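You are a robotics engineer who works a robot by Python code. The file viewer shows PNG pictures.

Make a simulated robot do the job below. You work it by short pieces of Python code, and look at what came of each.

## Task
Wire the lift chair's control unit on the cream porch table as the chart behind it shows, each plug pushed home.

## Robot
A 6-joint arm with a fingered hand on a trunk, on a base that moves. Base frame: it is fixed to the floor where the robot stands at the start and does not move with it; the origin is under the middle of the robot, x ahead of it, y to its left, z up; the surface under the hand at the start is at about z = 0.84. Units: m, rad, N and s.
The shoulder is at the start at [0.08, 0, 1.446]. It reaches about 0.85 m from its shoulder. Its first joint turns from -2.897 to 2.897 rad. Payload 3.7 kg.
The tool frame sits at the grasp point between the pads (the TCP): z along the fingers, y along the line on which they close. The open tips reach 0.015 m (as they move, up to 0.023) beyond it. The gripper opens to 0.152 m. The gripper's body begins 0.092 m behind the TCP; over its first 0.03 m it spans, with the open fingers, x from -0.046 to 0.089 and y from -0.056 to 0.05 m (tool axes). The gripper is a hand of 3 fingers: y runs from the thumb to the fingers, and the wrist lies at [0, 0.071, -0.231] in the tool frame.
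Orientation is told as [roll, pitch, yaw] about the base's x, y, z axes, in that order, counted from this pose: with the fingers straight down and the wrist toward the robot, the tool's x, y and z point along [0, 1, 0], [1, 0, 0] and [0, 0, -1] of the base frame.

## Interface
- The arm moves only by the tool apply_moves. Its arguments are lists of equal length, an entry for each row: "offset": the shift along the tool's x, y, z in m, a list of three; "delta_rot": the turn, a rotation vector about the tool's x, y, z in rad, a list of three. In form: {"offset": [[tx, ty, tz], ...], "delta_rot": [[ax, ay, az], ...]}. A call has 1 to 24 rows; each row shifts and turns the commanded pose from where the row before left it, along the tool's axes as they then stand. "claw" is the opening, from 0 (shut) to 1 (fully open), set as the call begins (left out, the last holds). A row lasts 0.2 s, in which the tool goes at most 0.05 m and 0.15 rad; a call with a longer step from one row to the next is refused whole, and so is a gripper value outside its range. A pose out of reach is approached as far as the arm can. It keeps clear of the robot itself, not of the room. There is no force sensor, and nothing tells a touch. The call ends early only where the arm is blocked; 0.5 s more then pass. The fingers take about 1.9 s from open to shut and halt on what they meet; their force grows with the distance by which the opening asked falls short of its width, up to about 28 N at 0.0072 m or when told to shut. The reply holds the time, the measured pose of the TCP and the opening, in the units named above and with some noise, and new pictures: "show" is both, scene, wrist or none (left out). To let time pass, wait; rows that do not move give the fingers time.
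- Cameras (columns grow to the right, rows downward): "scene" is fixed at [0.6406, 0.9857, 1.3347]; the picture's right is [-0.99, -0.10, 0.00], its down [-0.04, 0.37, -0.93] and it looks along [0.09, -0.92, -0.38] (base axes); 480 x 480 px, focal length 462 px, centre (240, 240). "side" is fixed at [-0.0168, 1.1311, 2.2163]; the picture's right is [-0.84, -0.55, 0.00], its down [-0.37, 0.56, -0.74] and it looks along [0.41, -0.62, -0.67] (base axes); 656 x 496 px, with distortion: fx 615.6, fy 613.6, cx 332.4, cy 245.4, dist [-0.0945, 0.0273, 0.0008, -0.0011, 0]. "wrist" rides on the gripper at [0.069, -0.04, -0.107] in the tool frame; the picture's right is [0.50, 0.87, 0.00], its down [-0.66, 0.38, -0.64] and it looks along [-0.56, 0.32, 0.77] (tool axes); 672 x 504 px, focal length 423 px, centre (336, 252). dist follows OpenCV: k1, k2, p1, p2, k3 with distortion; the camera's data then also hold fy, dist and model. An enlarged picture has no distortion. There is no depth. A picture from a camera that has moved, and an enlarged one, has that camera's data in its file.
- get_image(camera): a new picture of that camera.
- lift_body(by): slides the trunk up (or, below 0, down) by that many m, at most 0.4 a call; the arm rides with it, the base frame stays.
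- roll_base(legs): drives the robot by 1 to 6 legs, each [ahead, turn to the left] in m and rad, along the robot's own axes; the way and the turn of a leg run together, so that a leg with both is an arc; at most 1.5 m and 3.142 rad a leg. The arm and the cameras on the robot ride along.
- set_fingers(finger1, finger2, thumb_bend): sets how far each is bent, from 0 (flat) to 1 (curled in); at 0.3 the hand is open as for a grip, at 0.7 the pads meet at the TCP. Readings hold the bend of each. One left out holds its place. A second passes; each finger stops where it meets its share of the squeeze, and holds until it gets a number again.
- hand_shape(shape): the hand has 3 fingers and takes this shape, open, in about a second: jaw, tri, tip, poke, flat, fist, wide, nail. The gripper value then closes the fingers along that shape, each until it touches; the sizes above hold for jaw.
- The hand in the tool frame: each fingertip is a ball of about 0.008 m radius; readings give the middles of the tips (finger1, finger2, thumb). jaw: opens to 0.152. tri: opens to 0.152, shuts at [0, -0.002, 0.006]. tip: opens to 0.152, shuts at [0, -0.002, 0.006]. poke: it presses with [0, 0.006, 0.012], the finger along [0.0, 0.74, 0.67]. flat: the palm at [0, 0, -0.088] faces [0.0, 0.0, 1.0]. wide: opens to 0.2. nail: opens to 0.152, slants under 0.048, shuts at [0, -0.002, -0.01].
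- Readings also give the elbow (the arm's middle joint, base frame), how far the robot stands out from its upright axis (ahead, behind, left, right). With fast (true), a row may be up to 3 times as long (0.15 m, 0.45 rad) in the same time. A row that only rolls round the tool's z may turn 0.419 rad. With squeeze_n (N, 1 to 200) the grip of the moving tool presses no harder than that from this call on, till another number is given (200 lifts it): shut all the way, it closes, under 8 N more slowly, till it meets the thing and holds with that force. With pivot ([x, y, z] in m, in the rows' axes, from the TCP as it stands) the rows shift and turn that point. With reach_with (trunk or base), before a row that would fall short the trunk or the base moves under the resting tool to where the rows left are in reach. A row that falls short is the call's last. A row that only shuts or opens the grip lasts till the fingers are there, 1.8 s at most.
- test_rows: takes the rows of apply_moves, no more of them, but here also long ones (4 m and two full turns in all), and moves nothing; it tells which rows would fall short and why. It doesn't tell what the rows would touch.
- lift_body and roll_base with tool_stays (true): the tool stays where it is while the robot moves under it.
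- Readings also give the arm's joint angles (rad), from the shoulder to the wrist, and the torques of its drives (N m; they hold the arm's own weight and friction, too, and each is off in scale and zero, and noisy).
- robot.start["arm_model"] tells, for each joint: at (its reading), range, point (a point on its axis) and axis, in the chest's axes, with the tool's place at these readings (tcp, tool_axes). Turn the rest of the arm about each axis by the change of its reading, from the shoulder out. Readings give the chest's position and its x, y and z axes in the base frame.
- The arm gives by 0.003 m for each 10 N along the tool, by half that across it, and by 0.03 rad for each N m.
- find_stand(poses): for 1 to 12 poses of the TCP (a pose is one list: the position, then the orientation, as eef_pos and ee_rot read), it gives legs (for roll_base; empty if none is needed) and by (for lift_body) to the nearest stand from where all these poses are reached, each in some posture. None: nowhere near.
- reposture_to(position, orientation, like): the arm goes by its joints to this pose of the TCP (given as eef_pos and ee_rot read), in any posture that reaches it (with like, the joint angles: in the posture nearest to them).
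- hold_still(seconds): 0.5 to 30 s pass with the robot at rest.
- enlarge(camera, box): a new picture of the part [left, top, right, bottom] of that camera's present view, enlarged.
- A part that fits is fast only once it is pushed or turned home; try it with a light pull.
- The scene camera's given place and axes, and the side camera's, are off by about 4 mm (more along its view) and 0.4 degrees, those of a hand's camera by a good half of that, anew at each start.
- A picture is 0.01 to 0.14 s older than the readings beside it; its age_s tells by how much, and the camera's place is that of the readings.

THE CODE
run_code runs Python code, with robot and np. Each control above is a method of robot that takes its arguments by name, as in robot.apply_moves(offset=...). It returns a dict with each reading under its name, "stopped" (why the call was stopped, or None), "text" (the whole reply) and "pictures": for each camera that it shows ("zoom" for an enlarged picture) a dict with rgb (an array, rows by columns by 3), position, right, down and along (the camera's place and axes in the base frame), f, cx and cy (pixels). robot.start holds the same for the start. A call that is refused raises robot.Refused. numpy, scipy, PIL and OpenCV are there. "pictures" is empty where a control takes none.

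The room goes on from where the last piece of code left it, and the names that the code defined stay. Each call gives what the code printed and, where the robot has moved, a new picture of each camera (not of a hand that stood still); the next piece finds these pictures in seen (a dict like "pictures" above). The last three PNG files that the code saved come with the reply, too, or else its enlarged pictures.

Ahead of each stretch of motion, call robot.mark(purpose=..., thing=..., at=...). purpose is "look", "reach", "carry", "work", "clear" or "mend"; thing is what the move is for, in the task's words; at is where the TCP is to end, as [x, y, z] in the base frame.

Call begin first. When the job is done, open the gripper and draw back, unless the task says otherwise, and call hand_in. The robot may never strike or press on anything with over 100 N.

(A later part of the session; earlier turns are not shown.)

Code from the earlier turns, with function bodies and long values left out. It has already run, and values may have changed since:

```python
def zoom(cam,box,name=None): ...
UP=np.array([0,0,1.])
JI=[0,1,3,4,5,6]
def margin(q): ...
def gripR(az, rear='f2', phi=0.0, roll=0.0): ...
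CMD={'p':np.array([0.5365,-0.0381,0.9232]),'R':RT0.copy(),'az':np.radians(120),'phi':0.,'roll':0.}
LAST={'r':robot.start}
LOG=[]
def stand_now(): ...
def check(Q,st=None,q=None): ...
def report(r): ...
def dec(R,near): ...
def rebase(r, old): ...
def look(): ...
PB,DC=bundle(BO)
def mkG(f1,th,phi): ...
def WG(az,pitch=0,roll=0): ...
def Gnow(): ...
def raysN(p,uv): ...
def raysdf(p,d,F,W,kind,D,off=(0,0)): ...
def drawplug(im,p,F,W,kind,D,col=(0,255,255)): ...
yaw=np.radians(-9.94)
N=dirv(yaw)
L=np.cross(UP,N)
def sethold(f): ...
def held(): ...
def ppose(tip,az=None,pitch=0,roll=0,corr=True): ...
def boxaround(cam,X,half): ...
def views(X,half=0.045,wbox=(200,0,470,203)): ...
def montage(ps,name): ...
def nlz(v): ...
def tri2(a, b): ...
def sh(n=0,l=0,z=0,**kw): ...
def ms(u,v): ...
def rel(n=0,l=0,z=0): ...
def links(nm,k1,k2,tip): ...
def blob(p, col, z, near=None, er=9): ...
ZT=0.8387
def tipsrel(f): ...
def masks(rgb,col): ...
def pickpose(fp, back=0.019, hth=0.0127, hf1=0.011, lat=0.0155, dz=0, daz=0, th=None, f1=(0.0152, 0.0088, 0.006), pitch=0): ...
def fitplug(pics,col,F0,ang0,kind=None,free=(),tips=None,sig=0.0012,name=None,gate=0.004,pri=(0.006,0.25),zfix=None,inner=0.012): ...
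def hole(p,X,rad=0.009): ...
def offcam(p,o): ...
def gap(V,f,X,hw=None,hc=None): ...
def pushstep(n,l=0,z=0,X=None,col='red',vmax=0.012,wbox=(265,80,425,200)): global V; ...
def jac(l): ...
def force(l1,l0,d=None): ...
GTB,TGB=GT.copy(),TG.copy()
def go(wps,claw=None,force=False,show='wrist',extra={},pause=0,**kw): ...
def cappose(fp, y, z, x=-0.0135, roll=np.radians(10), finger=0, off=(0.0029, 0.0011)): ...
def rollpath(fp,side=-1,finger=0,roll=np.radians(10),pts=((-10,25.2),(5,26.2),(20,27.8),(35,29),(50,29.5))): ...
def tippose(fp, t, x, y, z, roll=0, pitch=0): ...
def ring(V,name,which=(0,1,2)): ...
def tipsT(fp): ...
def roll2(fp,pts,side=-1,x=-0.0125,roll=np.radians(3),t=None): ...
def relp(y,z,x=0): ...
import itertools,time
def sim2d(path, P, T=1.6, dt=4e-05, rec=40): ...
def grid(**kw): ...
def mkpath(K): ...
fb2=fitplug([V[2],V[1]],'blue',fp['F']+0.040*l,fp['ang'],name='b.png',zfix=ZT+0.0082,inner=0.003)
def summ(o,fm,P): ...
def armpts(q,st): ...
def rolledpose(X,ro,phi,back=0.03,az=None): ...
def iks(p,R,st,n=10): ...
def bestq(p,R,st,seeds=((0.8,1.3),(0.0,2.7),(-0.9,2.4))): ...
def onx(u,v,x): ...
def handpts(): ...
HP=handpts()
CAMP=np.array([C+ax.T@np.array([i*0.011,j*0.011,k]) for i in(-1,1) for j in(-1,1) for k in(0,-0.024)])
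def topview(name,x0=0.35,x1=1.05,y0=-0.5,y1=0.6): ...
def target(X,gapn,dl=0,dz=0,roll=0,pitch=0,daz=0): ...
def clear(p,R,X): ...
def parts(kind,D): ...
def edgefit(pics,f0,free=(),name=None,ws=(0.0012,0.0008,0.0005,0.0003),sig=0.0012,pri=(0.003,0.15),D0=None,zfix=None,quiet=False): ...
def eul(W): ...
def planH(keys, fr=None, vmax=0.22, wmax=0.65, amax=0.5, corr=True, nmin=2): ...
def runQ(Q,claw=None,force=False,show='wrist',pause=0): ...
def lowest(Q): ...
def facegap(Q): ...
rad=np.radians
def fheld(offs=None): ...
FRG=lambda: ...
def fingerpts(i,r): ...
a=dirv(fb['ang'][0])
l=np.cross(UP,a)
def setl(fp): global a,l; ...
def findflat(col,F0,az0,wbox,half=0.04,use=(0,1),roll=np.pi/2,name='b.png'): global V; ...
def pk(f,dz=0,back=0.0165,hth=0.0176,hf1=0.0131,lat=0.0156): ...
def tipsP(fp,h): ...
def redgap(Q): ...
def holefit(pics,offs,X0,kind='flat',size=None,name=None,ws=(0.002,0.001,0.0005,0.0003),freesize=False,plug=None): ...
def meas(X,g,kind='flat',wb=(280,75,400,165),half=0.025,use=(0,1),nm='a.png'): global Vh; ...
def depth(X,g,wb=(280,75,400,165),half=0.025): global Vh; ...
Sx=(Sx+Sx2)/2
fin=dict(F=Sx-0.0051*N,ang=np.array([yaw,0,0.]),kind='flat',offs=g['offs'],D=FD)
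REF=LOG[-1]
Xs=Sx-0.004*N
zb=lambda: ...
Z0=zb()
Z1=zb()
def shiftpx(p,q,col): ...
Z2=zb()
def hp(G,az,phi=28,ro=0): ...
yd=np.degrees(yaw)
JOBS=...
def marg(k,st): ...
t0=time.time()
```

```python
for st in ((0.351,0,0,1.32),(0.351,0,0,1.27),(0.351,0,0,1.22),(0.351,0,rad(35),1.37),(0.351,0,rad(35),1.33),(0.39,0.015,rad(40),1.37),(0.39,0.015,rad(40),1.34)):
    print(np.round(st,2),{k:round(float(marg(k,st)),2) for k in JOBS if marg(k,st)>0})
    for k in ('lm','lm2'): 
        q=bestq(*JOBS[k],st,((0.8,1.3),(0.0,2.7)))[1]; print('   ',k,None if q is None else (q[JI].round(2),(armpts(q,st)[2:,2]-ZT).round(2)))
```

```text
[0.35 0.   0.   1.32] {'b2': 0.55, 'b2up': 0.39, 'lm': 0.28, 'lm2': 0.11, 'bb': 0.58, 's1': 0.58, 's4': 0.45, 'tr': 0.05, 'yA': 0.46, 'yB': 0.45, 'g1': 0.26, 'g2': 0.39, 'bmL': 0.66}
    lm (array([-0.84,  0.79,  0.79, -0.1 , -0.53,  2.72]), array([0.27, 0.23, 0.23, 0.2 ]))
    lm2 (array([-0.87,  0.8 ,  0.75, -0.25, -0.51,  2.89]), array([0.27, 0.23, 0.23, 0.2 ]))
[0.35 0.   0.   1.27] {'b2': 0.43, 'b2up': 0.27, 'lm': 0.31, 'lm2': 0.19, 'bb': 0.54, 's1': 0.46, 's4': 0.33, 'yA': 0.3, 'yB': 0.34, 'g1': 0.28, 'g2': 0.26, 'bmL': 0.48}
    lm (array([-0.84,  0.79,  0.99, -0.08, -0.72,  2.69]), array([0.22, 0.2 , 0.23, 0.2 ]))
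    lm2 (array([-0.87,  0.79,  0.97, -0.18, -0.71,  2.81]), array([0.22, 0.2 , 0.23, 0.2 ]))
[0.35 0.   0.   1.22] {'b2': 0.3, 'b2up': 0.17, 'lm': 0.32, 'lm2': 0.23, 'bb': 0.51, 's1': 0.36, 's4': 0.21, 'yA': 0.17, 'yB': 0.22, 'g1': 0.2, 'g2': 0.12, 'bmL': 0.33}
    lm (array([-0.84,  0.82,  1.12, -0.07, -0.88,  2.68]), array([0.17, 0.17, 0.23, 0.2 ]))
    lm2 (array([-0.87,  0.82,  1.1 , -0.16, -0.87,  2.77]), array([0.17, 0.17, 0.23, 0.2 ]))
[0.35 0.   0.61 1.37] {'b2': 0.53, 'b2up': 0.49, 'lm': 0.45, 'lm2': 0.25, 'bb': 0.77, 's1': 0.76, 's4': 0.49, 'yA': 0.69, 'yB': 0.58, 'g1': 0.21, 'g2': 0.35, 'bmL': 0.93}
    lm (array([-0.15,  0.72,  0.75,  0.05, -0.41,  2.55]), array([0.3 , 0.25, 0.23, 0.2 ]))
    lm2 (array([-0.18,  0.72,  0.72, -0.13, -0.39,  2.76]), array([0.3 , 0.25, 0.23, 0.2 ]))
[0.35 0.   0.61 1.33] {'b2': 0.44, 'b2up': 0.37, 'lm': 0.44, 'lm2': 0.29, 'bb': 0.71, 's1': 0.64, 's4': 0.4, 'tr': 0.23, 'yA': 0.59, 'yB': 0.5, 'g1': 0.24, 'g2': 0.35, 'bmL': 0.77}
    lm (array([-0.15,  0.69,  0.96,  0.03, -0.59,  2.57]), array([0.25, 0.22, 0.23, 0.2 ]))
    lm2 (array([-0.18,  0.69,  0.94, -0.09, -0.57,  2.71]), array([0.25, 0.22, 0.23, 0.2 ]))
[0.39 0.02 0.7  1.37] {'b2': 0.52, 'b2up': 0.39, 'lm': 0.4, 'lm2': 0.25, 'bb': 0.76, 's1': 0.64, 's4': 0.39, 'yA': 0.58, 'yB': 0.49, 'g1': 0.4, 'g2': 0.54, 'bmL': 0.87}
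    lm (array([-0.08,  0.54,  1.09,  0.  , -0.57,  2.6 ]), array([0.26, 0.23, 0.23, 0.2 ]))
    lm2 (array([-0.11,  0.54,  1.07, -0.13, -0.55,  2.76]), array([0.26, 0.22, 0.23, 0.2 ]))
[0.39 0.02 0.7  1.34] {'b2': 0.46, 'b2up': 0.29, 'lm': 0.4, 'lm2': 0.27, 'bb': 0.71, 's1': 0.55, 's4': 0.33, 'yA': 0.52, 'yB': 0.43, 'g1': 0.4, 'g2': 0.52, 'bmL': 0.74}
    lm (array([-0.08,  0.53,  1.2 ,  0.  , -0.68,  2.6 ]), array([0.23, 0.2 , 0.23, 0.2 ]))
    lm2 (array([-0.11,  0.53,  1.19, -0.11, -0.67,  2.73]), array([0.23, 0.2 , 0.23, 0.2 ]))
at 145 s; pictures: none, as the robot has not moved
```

```python
robot.mark(purpose='clear',thing='blue lead plug in socket 2',at=[0.79,0.07,0.925])
r=robot.set_fingers(finger1=0.60); report(r); look()
GT,TG=GTB,TGB; G0,W0=Gnow(); e0=eul(W0); print(nlz(G0-Sx),np.degrees(e0))
keys=[(G0-0.012*N+0.030*L+0.008*UP,*(e0+rad([0,2,4]))),(G0-0.035*N+0.036*L+0.045*UP,rad(2),e0[1]/2,rad(-50)),(np.array([0.79,0.075,0.930]),rad(20),0,0)]
Q=planH(keys,fr=FRG(),vmax=0.15,wmax=0.7); print(check(Q),(lowest(Q)*1000).round(),(facegap(Q)*1000).round(),redgap(Q))
assert lowest(Q).min()>0.003 and facegap(Q).min()>0.02
r=runQ(Q)
fb2=findflat('blue',fb2['F'],fb2['ang'][0],(0,0,672,504),use=(2,1))
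```

```text
t 145.7 stop None eef [0.8538 0.0781 0.8985] eef-cmd [-1.1 -0.2 -1. ]
  bend [0.6, 0.95, 0.35] tips [[0.0233, 0.0132, 0.0061], [0.0179, -0.011, -0.0378], [0.0001, -0.0193, 0.007]] q [-0.705, 0.305, 0.0, 1.241, -0.689, -1.525, 1.885] tau [-0.49, 10.07, 1.06, 4.87, -0.99, -0.02, 0.07]
cam-cmd [1.2 0.8 0.2] rot [-0.19  0.29 -0.11]
[-31.4861   2.4656   6.5215] [  4.3934 -21.2505 -87.7251]
{'n': 14, 'margin': 0.334, 'err': 0.0, 'jump': 0.24, 'q': array([ 0.15, -0.13,  2.17,  0.93, -1.54,  1.65])} [ 11.  21.  39.  56.  72.  85.  94. 102. 110. 116. 122. 126. 128. 128.] [45. 51. 50. 48. 47. 47. 51. 57. 64. 71. 76. 80. 81. 81.] [54. 77. 84. 90. 94. 97. 96. 93. 88. 81. 74. 66. 59. 57.]
t 149.0 stop None eef [0.7772 0.0718 0.9316] cam-cmd [ 0.1 -0.7  1.9] mm rot [-0.25  0.02  0.12] deg eef-cmd [-2.   1.1  0.5]
  bend [0.6, 0.95, 0.35] tips [[0.0233, 0.0132, 0.0061], [0.0179, -0.011, -0.0378], [0.0001, -0.0193, 0.007]] q [0.133, -0.131, 0.0, 2.185, 0.922, -1.541, 1.669] tau [-0.22, 3.52, 1.17, 5.11, 0.52, 0.57, -0.09]
fit F [0.665  0.3498 0.8472] az,pitch,roll [63.9 -0.1 89.9] offs [[-0.0, 0.0], [0.4, -0.5]] {} n [155, 179] ok True
edge F [0.6652 0.35   0.847 ] az,pitch,roll [64.   0.1 88.9] offs [[0.0, -0.0], [0.3, -0.4]] {} n [284, 256]
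at 149 s; pictures: scene, wrist, side, b.png
```

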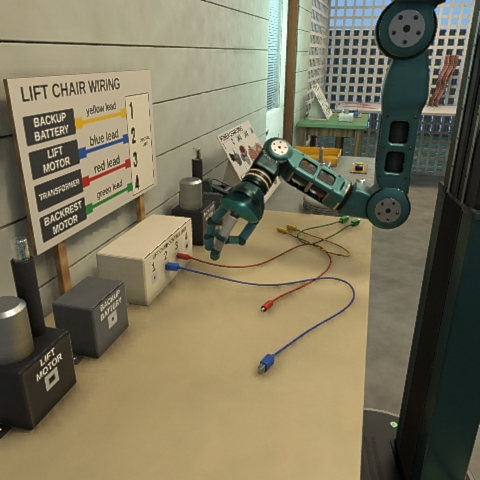

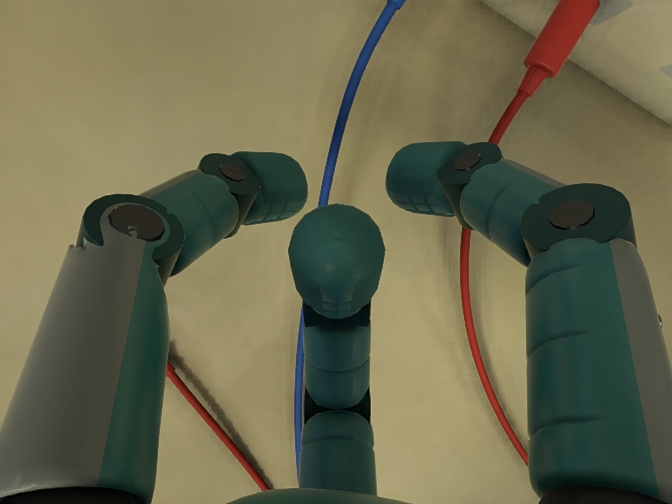

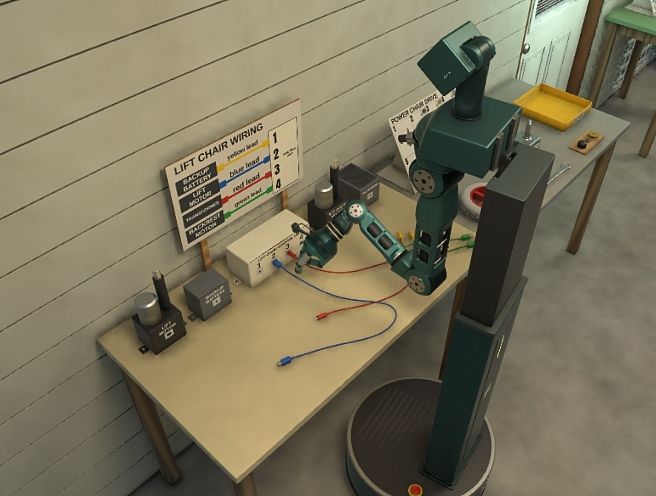

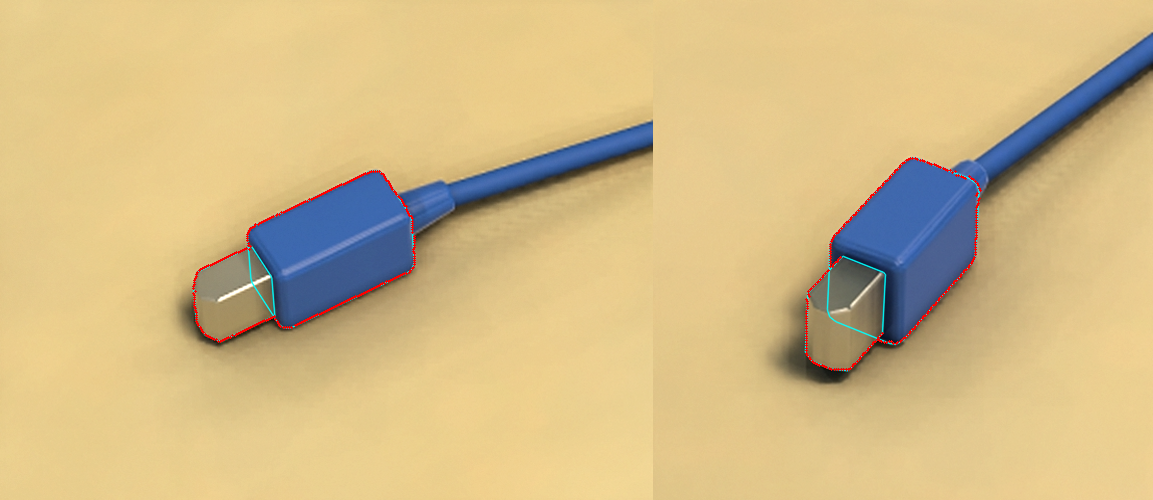

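```python
old=stand_now()
robot.mark(purpose='reach',thing='blue lead, second plug',at=[0.64,0.33,0.93])
r=robot.roll_base(legs=[[0.0,0.68]]); rebase(r,old); report(r); look(); print(r['robot x, y, heading'],r['chest position'],CMD['p'],np.degrees(CMD['az']))
CMD['p']=LAST['p']-np.array([0,0,0.0008]); e=dec(LAST['R'],CMD['az']); CMD.update(az=e[0],phi=e[1],roll=e[2],R=LAST['R'].copy()); print(np.degrees(e))
```

```text
t 151.3 stop None eef [0.6366 0.3242 0.9313] eef-cmd [-1.3  1.8  0.2]
  bend [0.6, 0.95, 0.35] tips [[0.0233, 0.0132, 0.0061], [0.0179, -0.011, -0.0378], [0.0001, -0.0193, 0.007]] q [0.129, -0.133, 0.0, 2.183, 0.918, -1.534, 1.669] tau [0.1, 4.47, 1.01, 4.67, 0.57, 0.49, -0.02]
cam-cmd [0.8 0.9 0.3] rot [-0.02 -0.11  0.13]
[0.3482, 0.0, 0.675] [0.351, -0.0008, 1.3716] [0.6379 0.3224 0.9311] 58.95137598732869
[59.0814 28.3759 -0.0227]
at 151 s; pictures: scene, wrist, side
```

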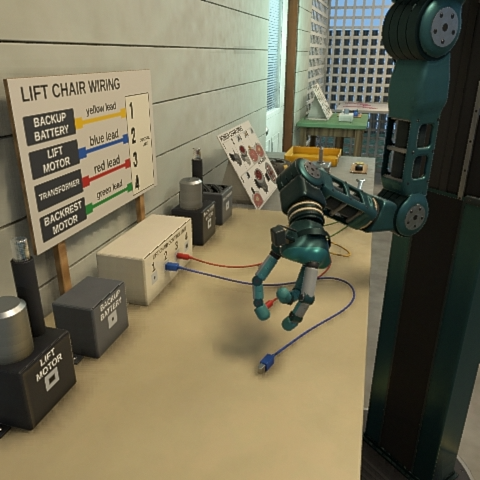

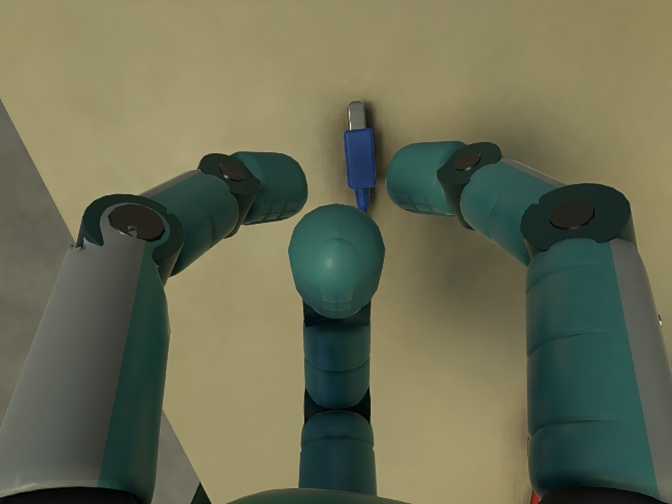

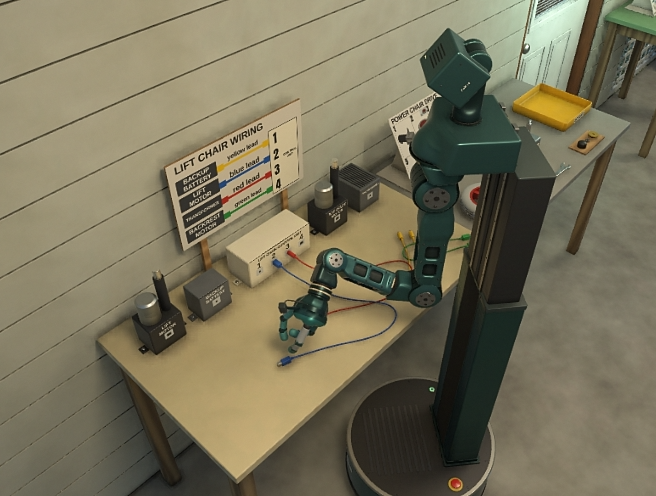

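```python
fp=findflat('blue',fb2['F'],fb2['ang'][0],(290,85,450,205)); setl(fp)
TH=np.array(LAST['r']['fingertips'][2]); F1T=np.array([0.0162,0.0094,0.0063])
GT,TG=mkG(F1T,TH,rad(30))
def thkey(fp,x,y,z,daz=0,ro=0):
    setl(fp); P_=fp['F']+x*a+y*l; P_[2]=ZT+z; return (P_,fp['ang'][0]+daz,0,ro)
FTH=lambda:(np.array(LAST['r']['fingertips'][2]),TG)
Q=planH([thkey(fp,-0.013,0.022,0.034),thkey(fp,-0.013,0.0185,0.0170)],fr=FTH(),vmax=0.10); print(check(Q))
robot.mark(purpose='reach',thing='blue lead, second plug',at=list(Q[-1][:3]))
r=runQ(Q)
V=views(fp['F']-0.013*a+0.004*UP,half=0.04,wbox=(245,70,425,205))
fp=edgefit(V[:2],fp,name='b.png',ws=(0.0025,0.0015,0.0008,0.0004),pri=(0.003,np.array([0.15,0.02,0.02])),sig=0.003); setl(fp); tipsP(fp,0.0085)
```

```text
fit F [0.6656 0.3484 0.8472] az,pitch,roll [64.   0.4 89.4] offs [[-0.0, -0.0], [-0.1, -1.3]] {} n [152, 180] ok True
edge F [0.6658 0.3484 0.8463] az,pitch,roll [64.2  0.1 88.2] offs [[-0.0, 0.0], [-0.1, -0.9]] {} n [291, 257]
{'n': 5, 'margin': 0.439, 'err': 0.0, 'jump': 0.11, 'q': array([ 0.22, -0.09,  1.83,  1.03, -1.5 ,  1.29])}
t 152.7 stop None eef [0.6511 0.3286 0.8571] cam-cmd [-1.2  1.   1.4] mm rot [-0.09 -0.11  0.07] deg eef-cmd [-2.6  1.6  1.2]
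  bend [0.6, 0.95, 0.35] tips [[0.0233, 0.0132, 0.0061], [0.0179, -0.011, -0.0378], [0.0001, -0.0193, 0.007]] q [0.199, -0.105, 0.0, 1.845, 1.026, -1.485, 1.302] tau [0.45, 4.08, 1.01, 5.31, 0.61, 0.18, -0.11]
edge F [0.6659 0.3492 0.8468] az,pitch,roll [64.  -0.3 90. ] offs [[-0.0, -0.0], [-0.3, -0.7]] {} n [213, 224]
f1 along -9.5 left -19.9 over table (by plug) 20.3
th along -13.4 left 19.7 over table (by plug) 18.0
at 153 s; pictures: scene, wrist, side, b.png
```

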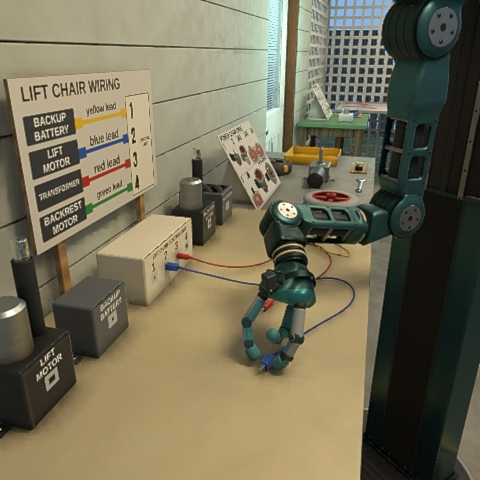

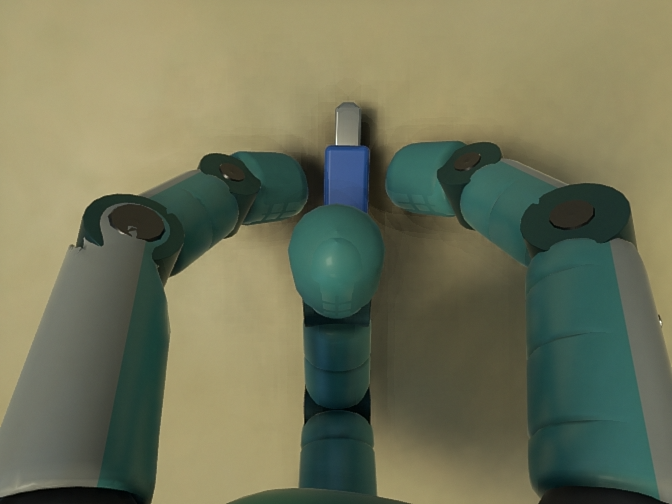

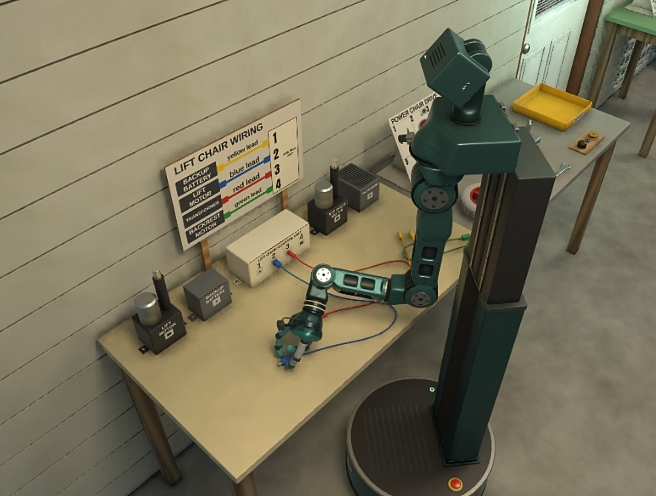

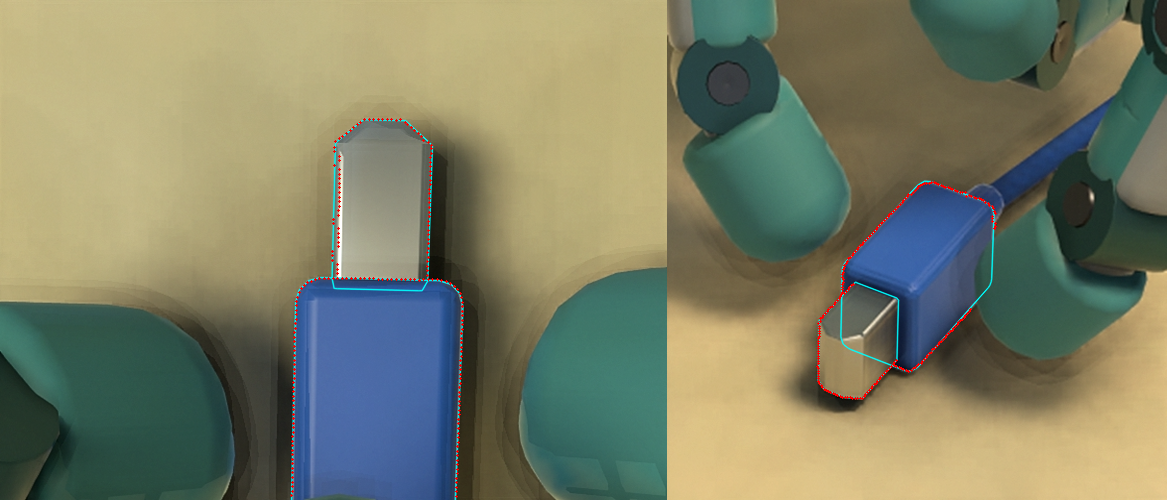

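```python
y0,z0=19.7,18.0
wps=[relp(y-y0,z-z0) for y,z in ((15.6,16.5),(10.5,21.0),(4.5,24.8),(-2.0,27.0))]
robot.mark(purpose='work',thing='blue lead, second plug',at=list(wps[-1][0]))
r=go(wps,vmax=0.025)
V=views(fp['F']-0.013*a-0.012*l+0.004*UP,half=0.04,wbox=(245,70,425,205)); montage(V,'a.png'); tipsP(fp,0.0085)
```

```text
t 154.3 stop None eef [0.6709 0.3186 0.8665] cam-cmd [0.  1.5 2.7] mm rot [ 0.03 -0.08 -0.02] deg eef-cmd [-2.3  1.2  1.6]
  bend [0.6, 0.95, 0.35] tips [[0.0233, 0.0132, 0.0061], [0.0179, -0.011, -0.0378], [0.0001, -0.0193, 0.007]] q [0.264, -0.061, 0.0, 1.836, 1.037, -1.557, 1.302] tau [-0.98, 5.24, 1.13, 5.12, 0.63, 0.19, 0.06]
f1 along -8.6 left -42.5 over table (by plug) 30.6
th along -12.5 left -2.8 over table (by plug) 28.3
at 154 s; pictures: scene, wrist, side, a.png
```

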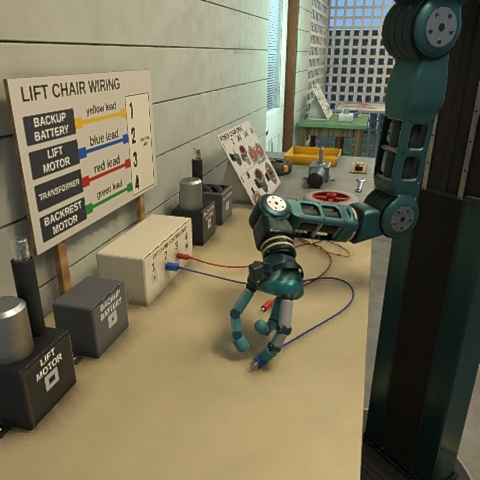

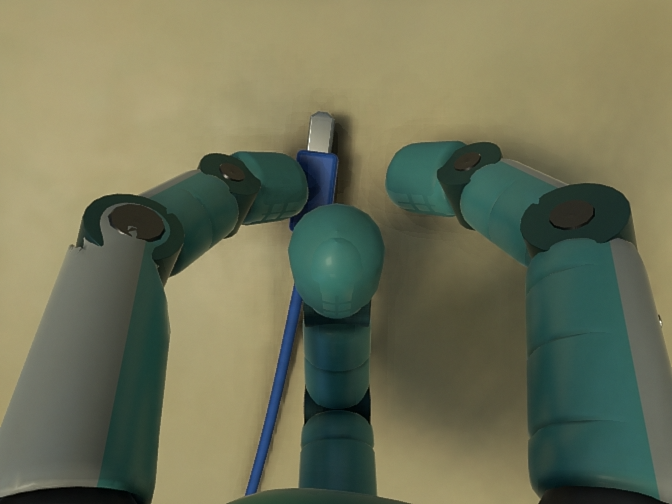

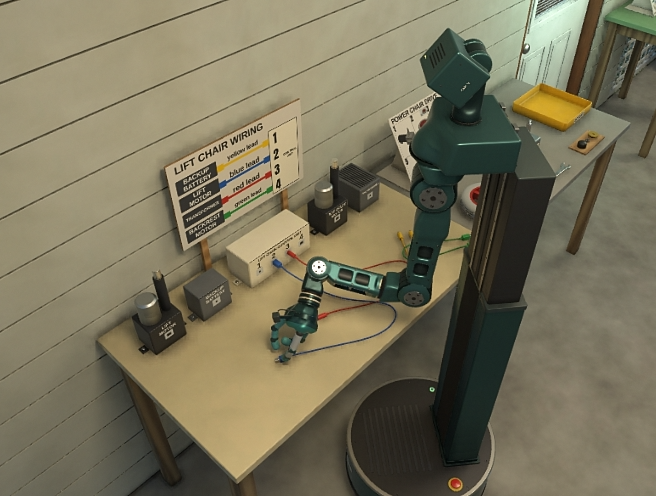

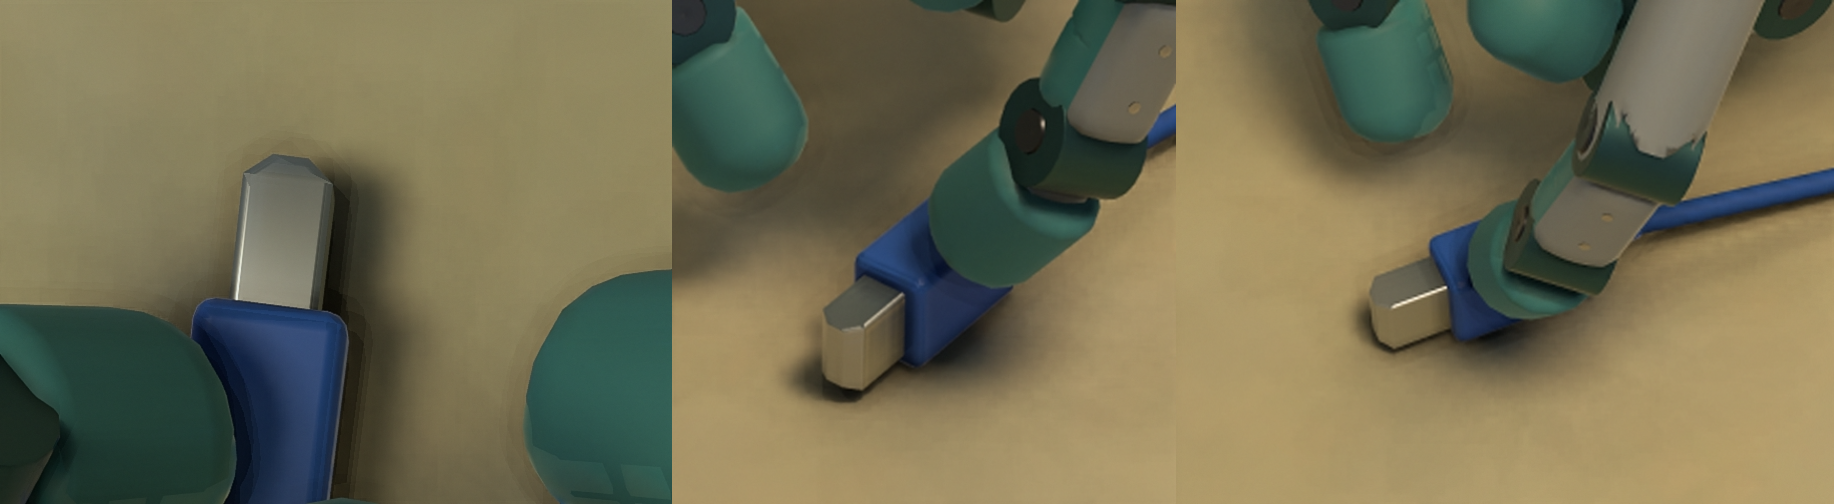

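```python
fp=findflat('blue',fp['F']-0.0105*l,fp['ang'][0]-rad(5),(245,70,425,205),name=None); setl(fp); tipsP(fp,0.0085)
FF1=lambda:(np.array(LAST['r']['fingertips'][0]),TG)
def rollkeys(fp,x=-0.012):
    dz=(fp['F'][2]-ZT-0.0085)*0.5
    return [thkey(fp,x,y/1000,z/1000+dz) for y,z in ((-3.0,32.0),(-3.5,27.3),(-9.6,27.2),(-15.6,25.7),(-21.4,21.6),(-25.0,17.5))]
K=rollkeys(fp)
X1=LAST['p']+LAST['R']@FF1()[0]
Q=planH([(X1+0.004*UP+0.006*l,*K[0][1:]),K[0],K[1]],fr=FF1(),vmax=0.05); print(check(Q))
robot.mark(purpose='work',thing='blue lead, second plug',at=list(Q[-1][:3]))
REF=LOG[-1]; r=runQ(Q); force(LOG[-1],REF); tipsP(fp,0.0085)
V=views(fp['F']-0.013*a+0.004*UP,half=0.04,wbox=(290,70,470,205)); ring(V,'a.png',(0,))
```

```text
fit F [0.6771 0.3431 0.8472] az,pitch,roll [58.5 -0.  90.3] offs [[-0.0, -0.0], [-0.1, -0.7]] {} n [177, 201] ok True
edge F [0.6773 0.3431 0.8471] az,pitch,roll [58.3  0.9 90.2] offs [[0.0, 0.0], [0.1, -0.9]] {} n [167, 192]
f1 along -5.2 left -30.3 over table (by plug) 30.2
th along -12.9 left 8.8 over table (by plug) 27.9
{'n': 5, 'margin': 0.527, 'err': 0.0, 'jump': 0.08, 'q': array([ 0.17, -0.15,  1.91,  0.99, -1.38,  1.39])}
t 155.8 stop None eef [0.6458 0.3293 0.866 ] cam-cmd [1.5 0.9 4.7] mm rot [ 0.17 -0.47  0.03] deg eef-cmd [-0.7  0.8  3.9]
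  bend [0.6, 0.95, 0.35] tips [[0.0226, 0.0141, 0.006], [0.0179, -0.011, -0.0378], [0.0001, -0.0193, 0.007]] q [0.15, -0.157, 0.0, 1.929, 0.983, -1.374, 1.407] tau [-0.16, 2.08, 1.06, 4.04, 0.17, 0.09, 0.33]
dtau [ 0.82 -3.16 -1.08 -0.46 -0.1   0.27] per N along n [ 0.328  0.388  0.125 -0.148  0.197 -0.064] F(n,l,z) [ 0.2 -1.5 -2.4] n only -0.2
f1 along -12.7 left -5.5 over table (by plug) 29.1
th along -15.5 left 34.6 over table (by plug) 27.2
at 156 s; pictures: scene, wrist, side, a.png
```

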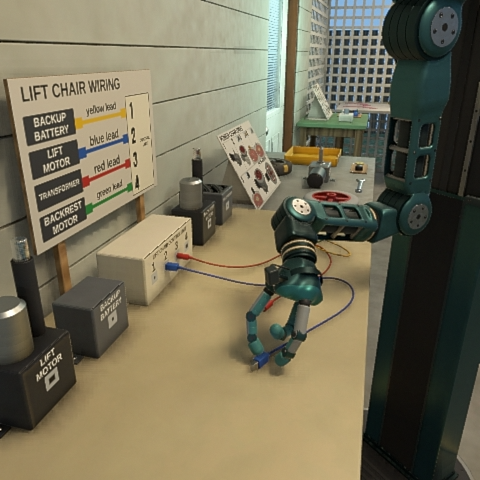

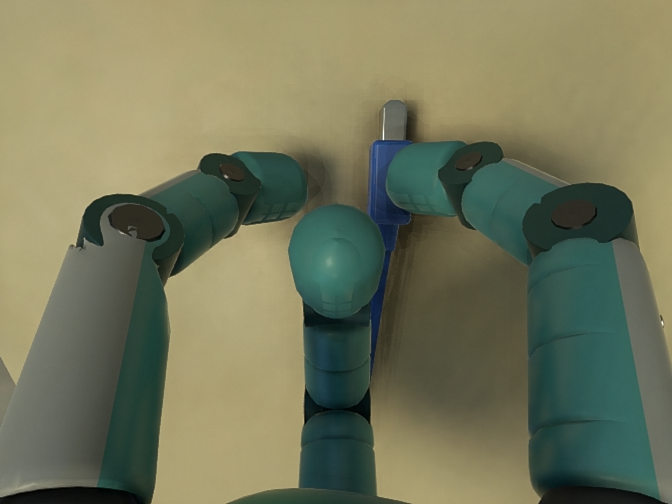

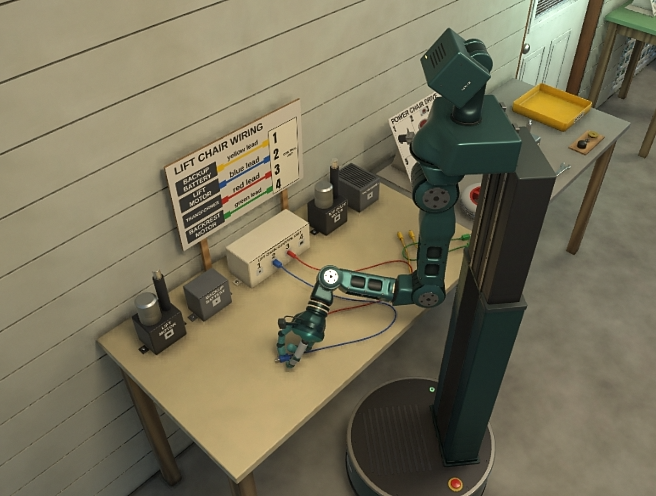

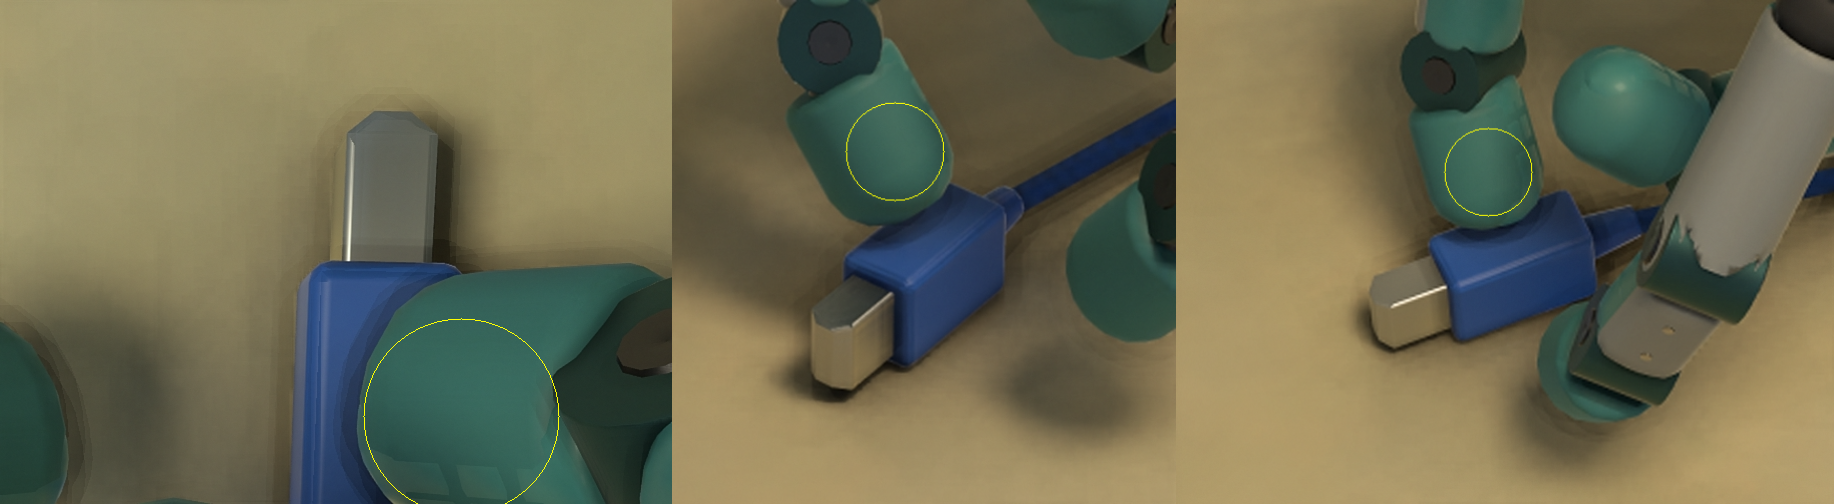

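```python
wps=[relp(y+5.5,z) for y,z in ((-10.5,-0.1),(-16.0,-1.5),(-21.5,-5.4),(-25.0,-9.5))]
r=go(wps,vmax=0.025); force(LOG[-1],REF); tipsP(fp,0.0085)
V=views(fp['F']-0.013*a-0.008*l+0.004*UP,half=0.04,wbox=(245,70,425,205)); montage(V,'a.png')
```

```text
t 157.3 stop None eef [0.6615 0.3183 0.8549] cam-cmd [-0.7  0.7  1.6] mm rot [ 0.02 -0.07  0.09] deg eef-cmd [-1.6  0.   2.3]
  bend [0.6, 0.95, 0.35] tips [[0.0237, 0.0136, 0.0065], [0.0179, -0.011, -0.0378], [0.0001, -0.0193, 0.007]] q [0.218, -0.129, 0.0, 1.862, 1.007, -1.412, 1.342] tau [0.13, 4.46, 1.19, 5.31, 0.67, 0.37, -0.05]
dtau [ 1.11 -0.78  0.19  0.04  0.18 -0.11] per N along n [ 0.32   0.418  0.141 -0.133  0.206 -0.065] F(n,l,z) [ 0.6 -0.7  1.2] n only 0.7
f1 along -12.7 left -23.3 over table (by plug) 16.5
th along -16.9 left 16.9 over table (by plug) 14.6
at 157 s; pictures: scene, wrist, side, a.png
```

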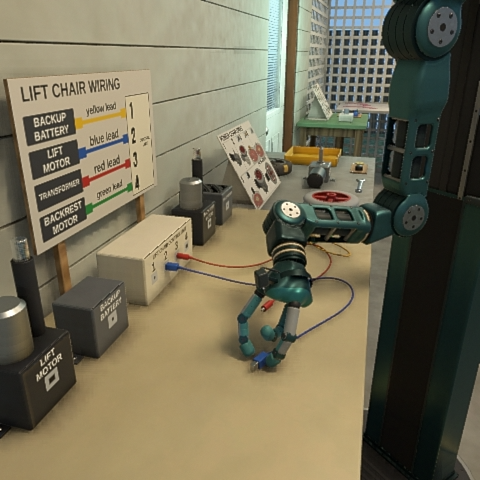

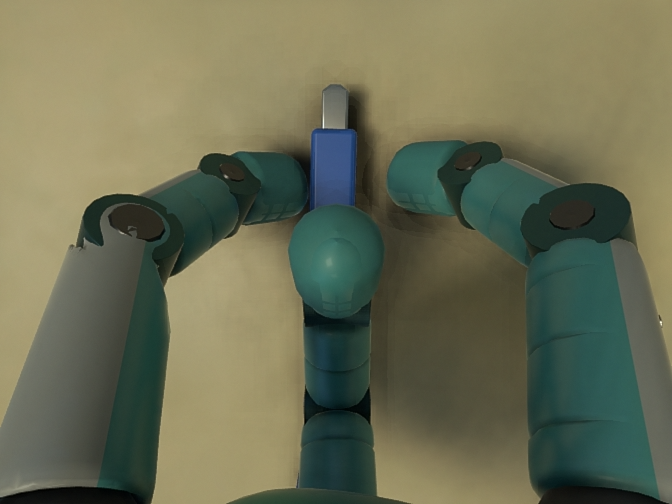

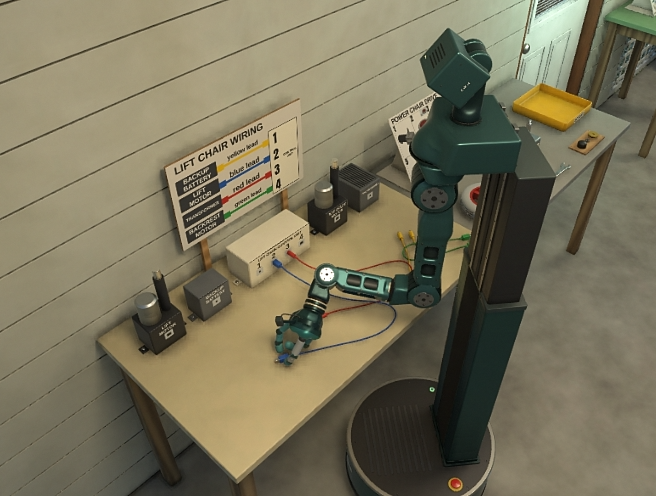

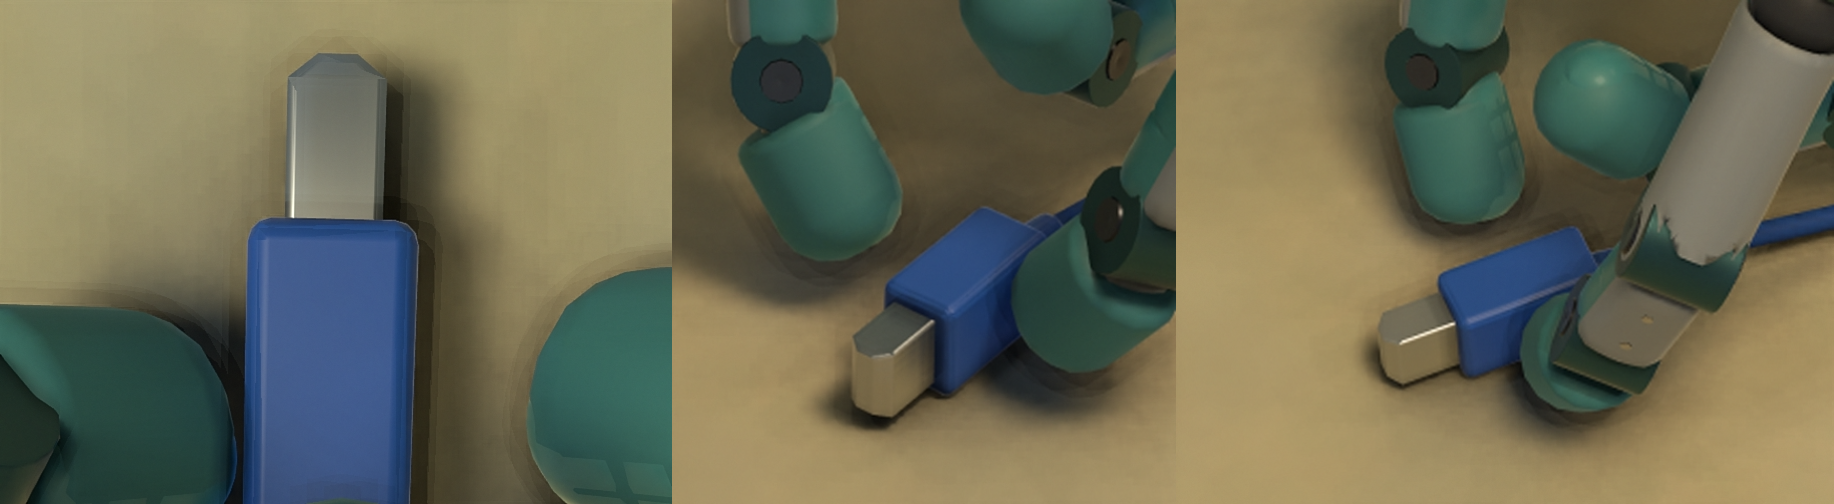

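```python
def handlow(p,R,tips):
    P_=np.vstack([fingerpts(0,np.hypot(*tips[0][:2])),fingerpts(2,np.hypot(*tips[2][:2]))]); h=lambda X:(p+np.atleast_2d(X)@R.T)[:,2].min()-ZT
    f2k=np.array([[-0.033*0.866,0.0165,-0.092],[-0.043,0.025,-0.045]])
    return dict(fing=round((h(P_)-0.012)*1000),palm=round(h(HP[HP[:,2]<-0.08])*1000),f2=round((h(f2k)-0.012)*1000),cam=round(h(CAMP)*1000),wrist=round((h([0,0.071,-0.231])-0.055)*1000),j7=round((h([0,0.026,-0.177])-0.04)*1000))
for f1,th in (((0.0188,0.0109,0.0085),(0,-0.009,-0.001)),((0.0165,0.0095,0.0065),(0,-0.0105,0.001)),((0.0143,0.0081,0.0107),(0,-0.0123,0.0031))):
  for phi in (30,40):
    g_,t_=mkG(np.array(f1),np.array(th),rad(phi))
    for nm in ('lm','s4'):
        R=WG(yaw,0,rad(88))@t_.T; G=PB[nm]-0.024*N-0.008*L; p=G-R@g_
        out=[]
        for st in (stand_now(),stand_now()[:3]+(1.28,),(0.28,-0.08,0,1.37),(0.28,-0.08,0,1.28)):
            S_=iks(p,R,st,6); S_.sort(key=lambda q:-margin(q)); out.append(None if not S_ else (round(float(margin(S_[0])),2),S_[0][JI].round(1).tolist(),round(float(armpts(S_[0],st)[2,2]-ZT),2)))
        print(phi,nm,handlow(p,R,[f1,None,th]),'cam-face',round(((PB[nm]-(p+CAMP@R.T))@N).min()*1000),out)
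```

```text
30 lm {'fing': 14, 'palm': 45, 'f2': 71, 'cam': 65, 'wrist': 35, 'j7': 62} cam-face -1 [None, (0.52, [0.0, 0.4, 1.1, -2.3, -0.4, -0.1], 0.14), None, None]
30 s4 {'fing': 14, 'palm': 44, 'f2': 71, 'cam': 65, 'wrist': 35, 'j7': 62} cam-face -1 [(0.73, [1.5, 0.2, 1.0, 1.9, -1.3, 1.9], 0.21), (0.74, [1.5, 0.2, 1.5, 1.7, -1.2, 2.3], 0.11), (0.81, [0.4, 0.1, 1.2, 2.0, -0.9, 1.7], 0.2), (0.79, [0.4, 0.1, 1.6, 1.7, -0.8, 2.2], 0.1)]
40 lm {'fing': 14, 'palm': 44, 'f2': 70, 'cam': 65, 'wrist': 34, 'j7': 61} cam-face 25 [None, (0.81, [-0.1, 0.5, 1.0, -2.1, -0.6, -0.4], 0.15), None, None]
40 s4 {'fing': 14, 'palm': 44, 'f2': 70, 'cam': 65, 'wrist': 34, 'j7': 61} cam-face 25 [(0.92, [1.4, 0.1, 1.2, 1.9, -1.1, 1.8], 0.2), (0.75, [1.4, 0.0, 1.6, 1.7, -1.0, 2.2], 0.1), (0.62, [0.3, 0.0, 1.3, 2.2, -0.7, 1.6], 0.19), (0.86, [0.3, -0.0, 1.7, 1.8, -0.5, 2.1], 0.1)]
30 lm {'fing': 8, 'palm': 29, 'f2': 60, 'cam': 55, 'wrist': 0, 'j7': 37} cam-face 0 [None, (0.15, [0.0, 0.4, 0.9, 0.4, 0.6, -2.9], 0.15), None, None]
30 s4 {'fing': 8, 'palm': 29, 'f2': 60, 'cam': 55, 'wrist': 0, 'j7': 37} cam-face 0 [(0.54, [1.5, 0.4, 0.7, 2.0, -1.5, 1.6], 0.22), (0.73, [1.5, 0.2, 1.3, 1.9, -1.3, 2.1], 0.11), (0.61, [0.4, 0.2, 0.9, 2.3, -1.1, 1.5], 0.2), (0.84, [0.4, 0.1, 1.4, 2.0, -0.9, 1.9], 0.1)]
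40 lm {'fing': 8, 'palm': 29, 'f2': 60, 'cam': 55, 'wrist': -1, 'j7': 36} cam-face 26 [None, (0.44, [-0.1, 0.5, 0.8, -2.4, -0.8, -0.1], 0.15), None, None]
40 s4 {'fing': 8, 'palm': 29, 'f2': 60, 'cam': 55, 'wrist': -1, 'j7': 36} cam-face 26 [(0.74, [1.4, 0.2, 0.9, 2.1, -1.3, 1.6], 0.2), (0.9, [1.4, 0.1, 1.5, 2.0, -1.1, 2.0], 0.1), (0.41, [0.3, 0.1, 1.1, 2.4, -0.9, 1.3], 0.19), (0.7, [0.3, -0.0, 1.6, 2.2, -0.7, 1.7], 0.1)]
30 lm {'fing': 14, 'palm': 37, 'f2': 59, 'cam': 69, 'wrist': 17, 'j7': 50} cam-face -1 [None, (0.1, [0.0, 0.4, 1.0, -2.8, -0.4, 0.2], 0.14), None, None]
30 s4 {'fing': 14, 'palm': 37, 'f2': 59, 'cam': 69, 'wrist': 17, 'j7': 50} cam-face -1 [(0.56, [1.5, 0.3, 0.8, 1.9, -1.4, 1.6], 0.22), (0.7, [1.5, 0.2, 1.4, 1.8, -1.3, 2.1], 0.11), (0.73, [0.4, 0.2, 1.0, 2.1, -1.1, 1.5], 0.2), (0.97, [0.4, 0.1, 1.5, 1.9, -0.9, 2.0], 0.1)]
40 lm {'fing': 14, 'palm': 36, 'f2': 59, 'cam': 70, 'wrist': 16, 'j7': 49} cam-face 26 [None, (0.52, [-0.1, 0.4, 1.0, -2.3, -0.6, -0.2], 0.15), None, None]
40 s4 {'fing': 14, 'palm': 36, 'f2': 59, 'cam': 69, 'wrist': 16, 'j7': 49} cam-face 26 [(0.76, [1.5, 0.1, 1.0, 2.0, -1.3, 1.6], 0.2), (0.9, [1.5, 0.1, 1.5, 1.9, -1.1, 2.0], 0.1), (0.56, [0.3, 0.1, 1.2, 2.3, -0.9, 1.4], 0.19), (0.89, [0.3, -0.0, 1.6, 2.0, -0.7, 1.8], 0.1)]
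at 157 s; pictures: none, as the robot has not moved
```

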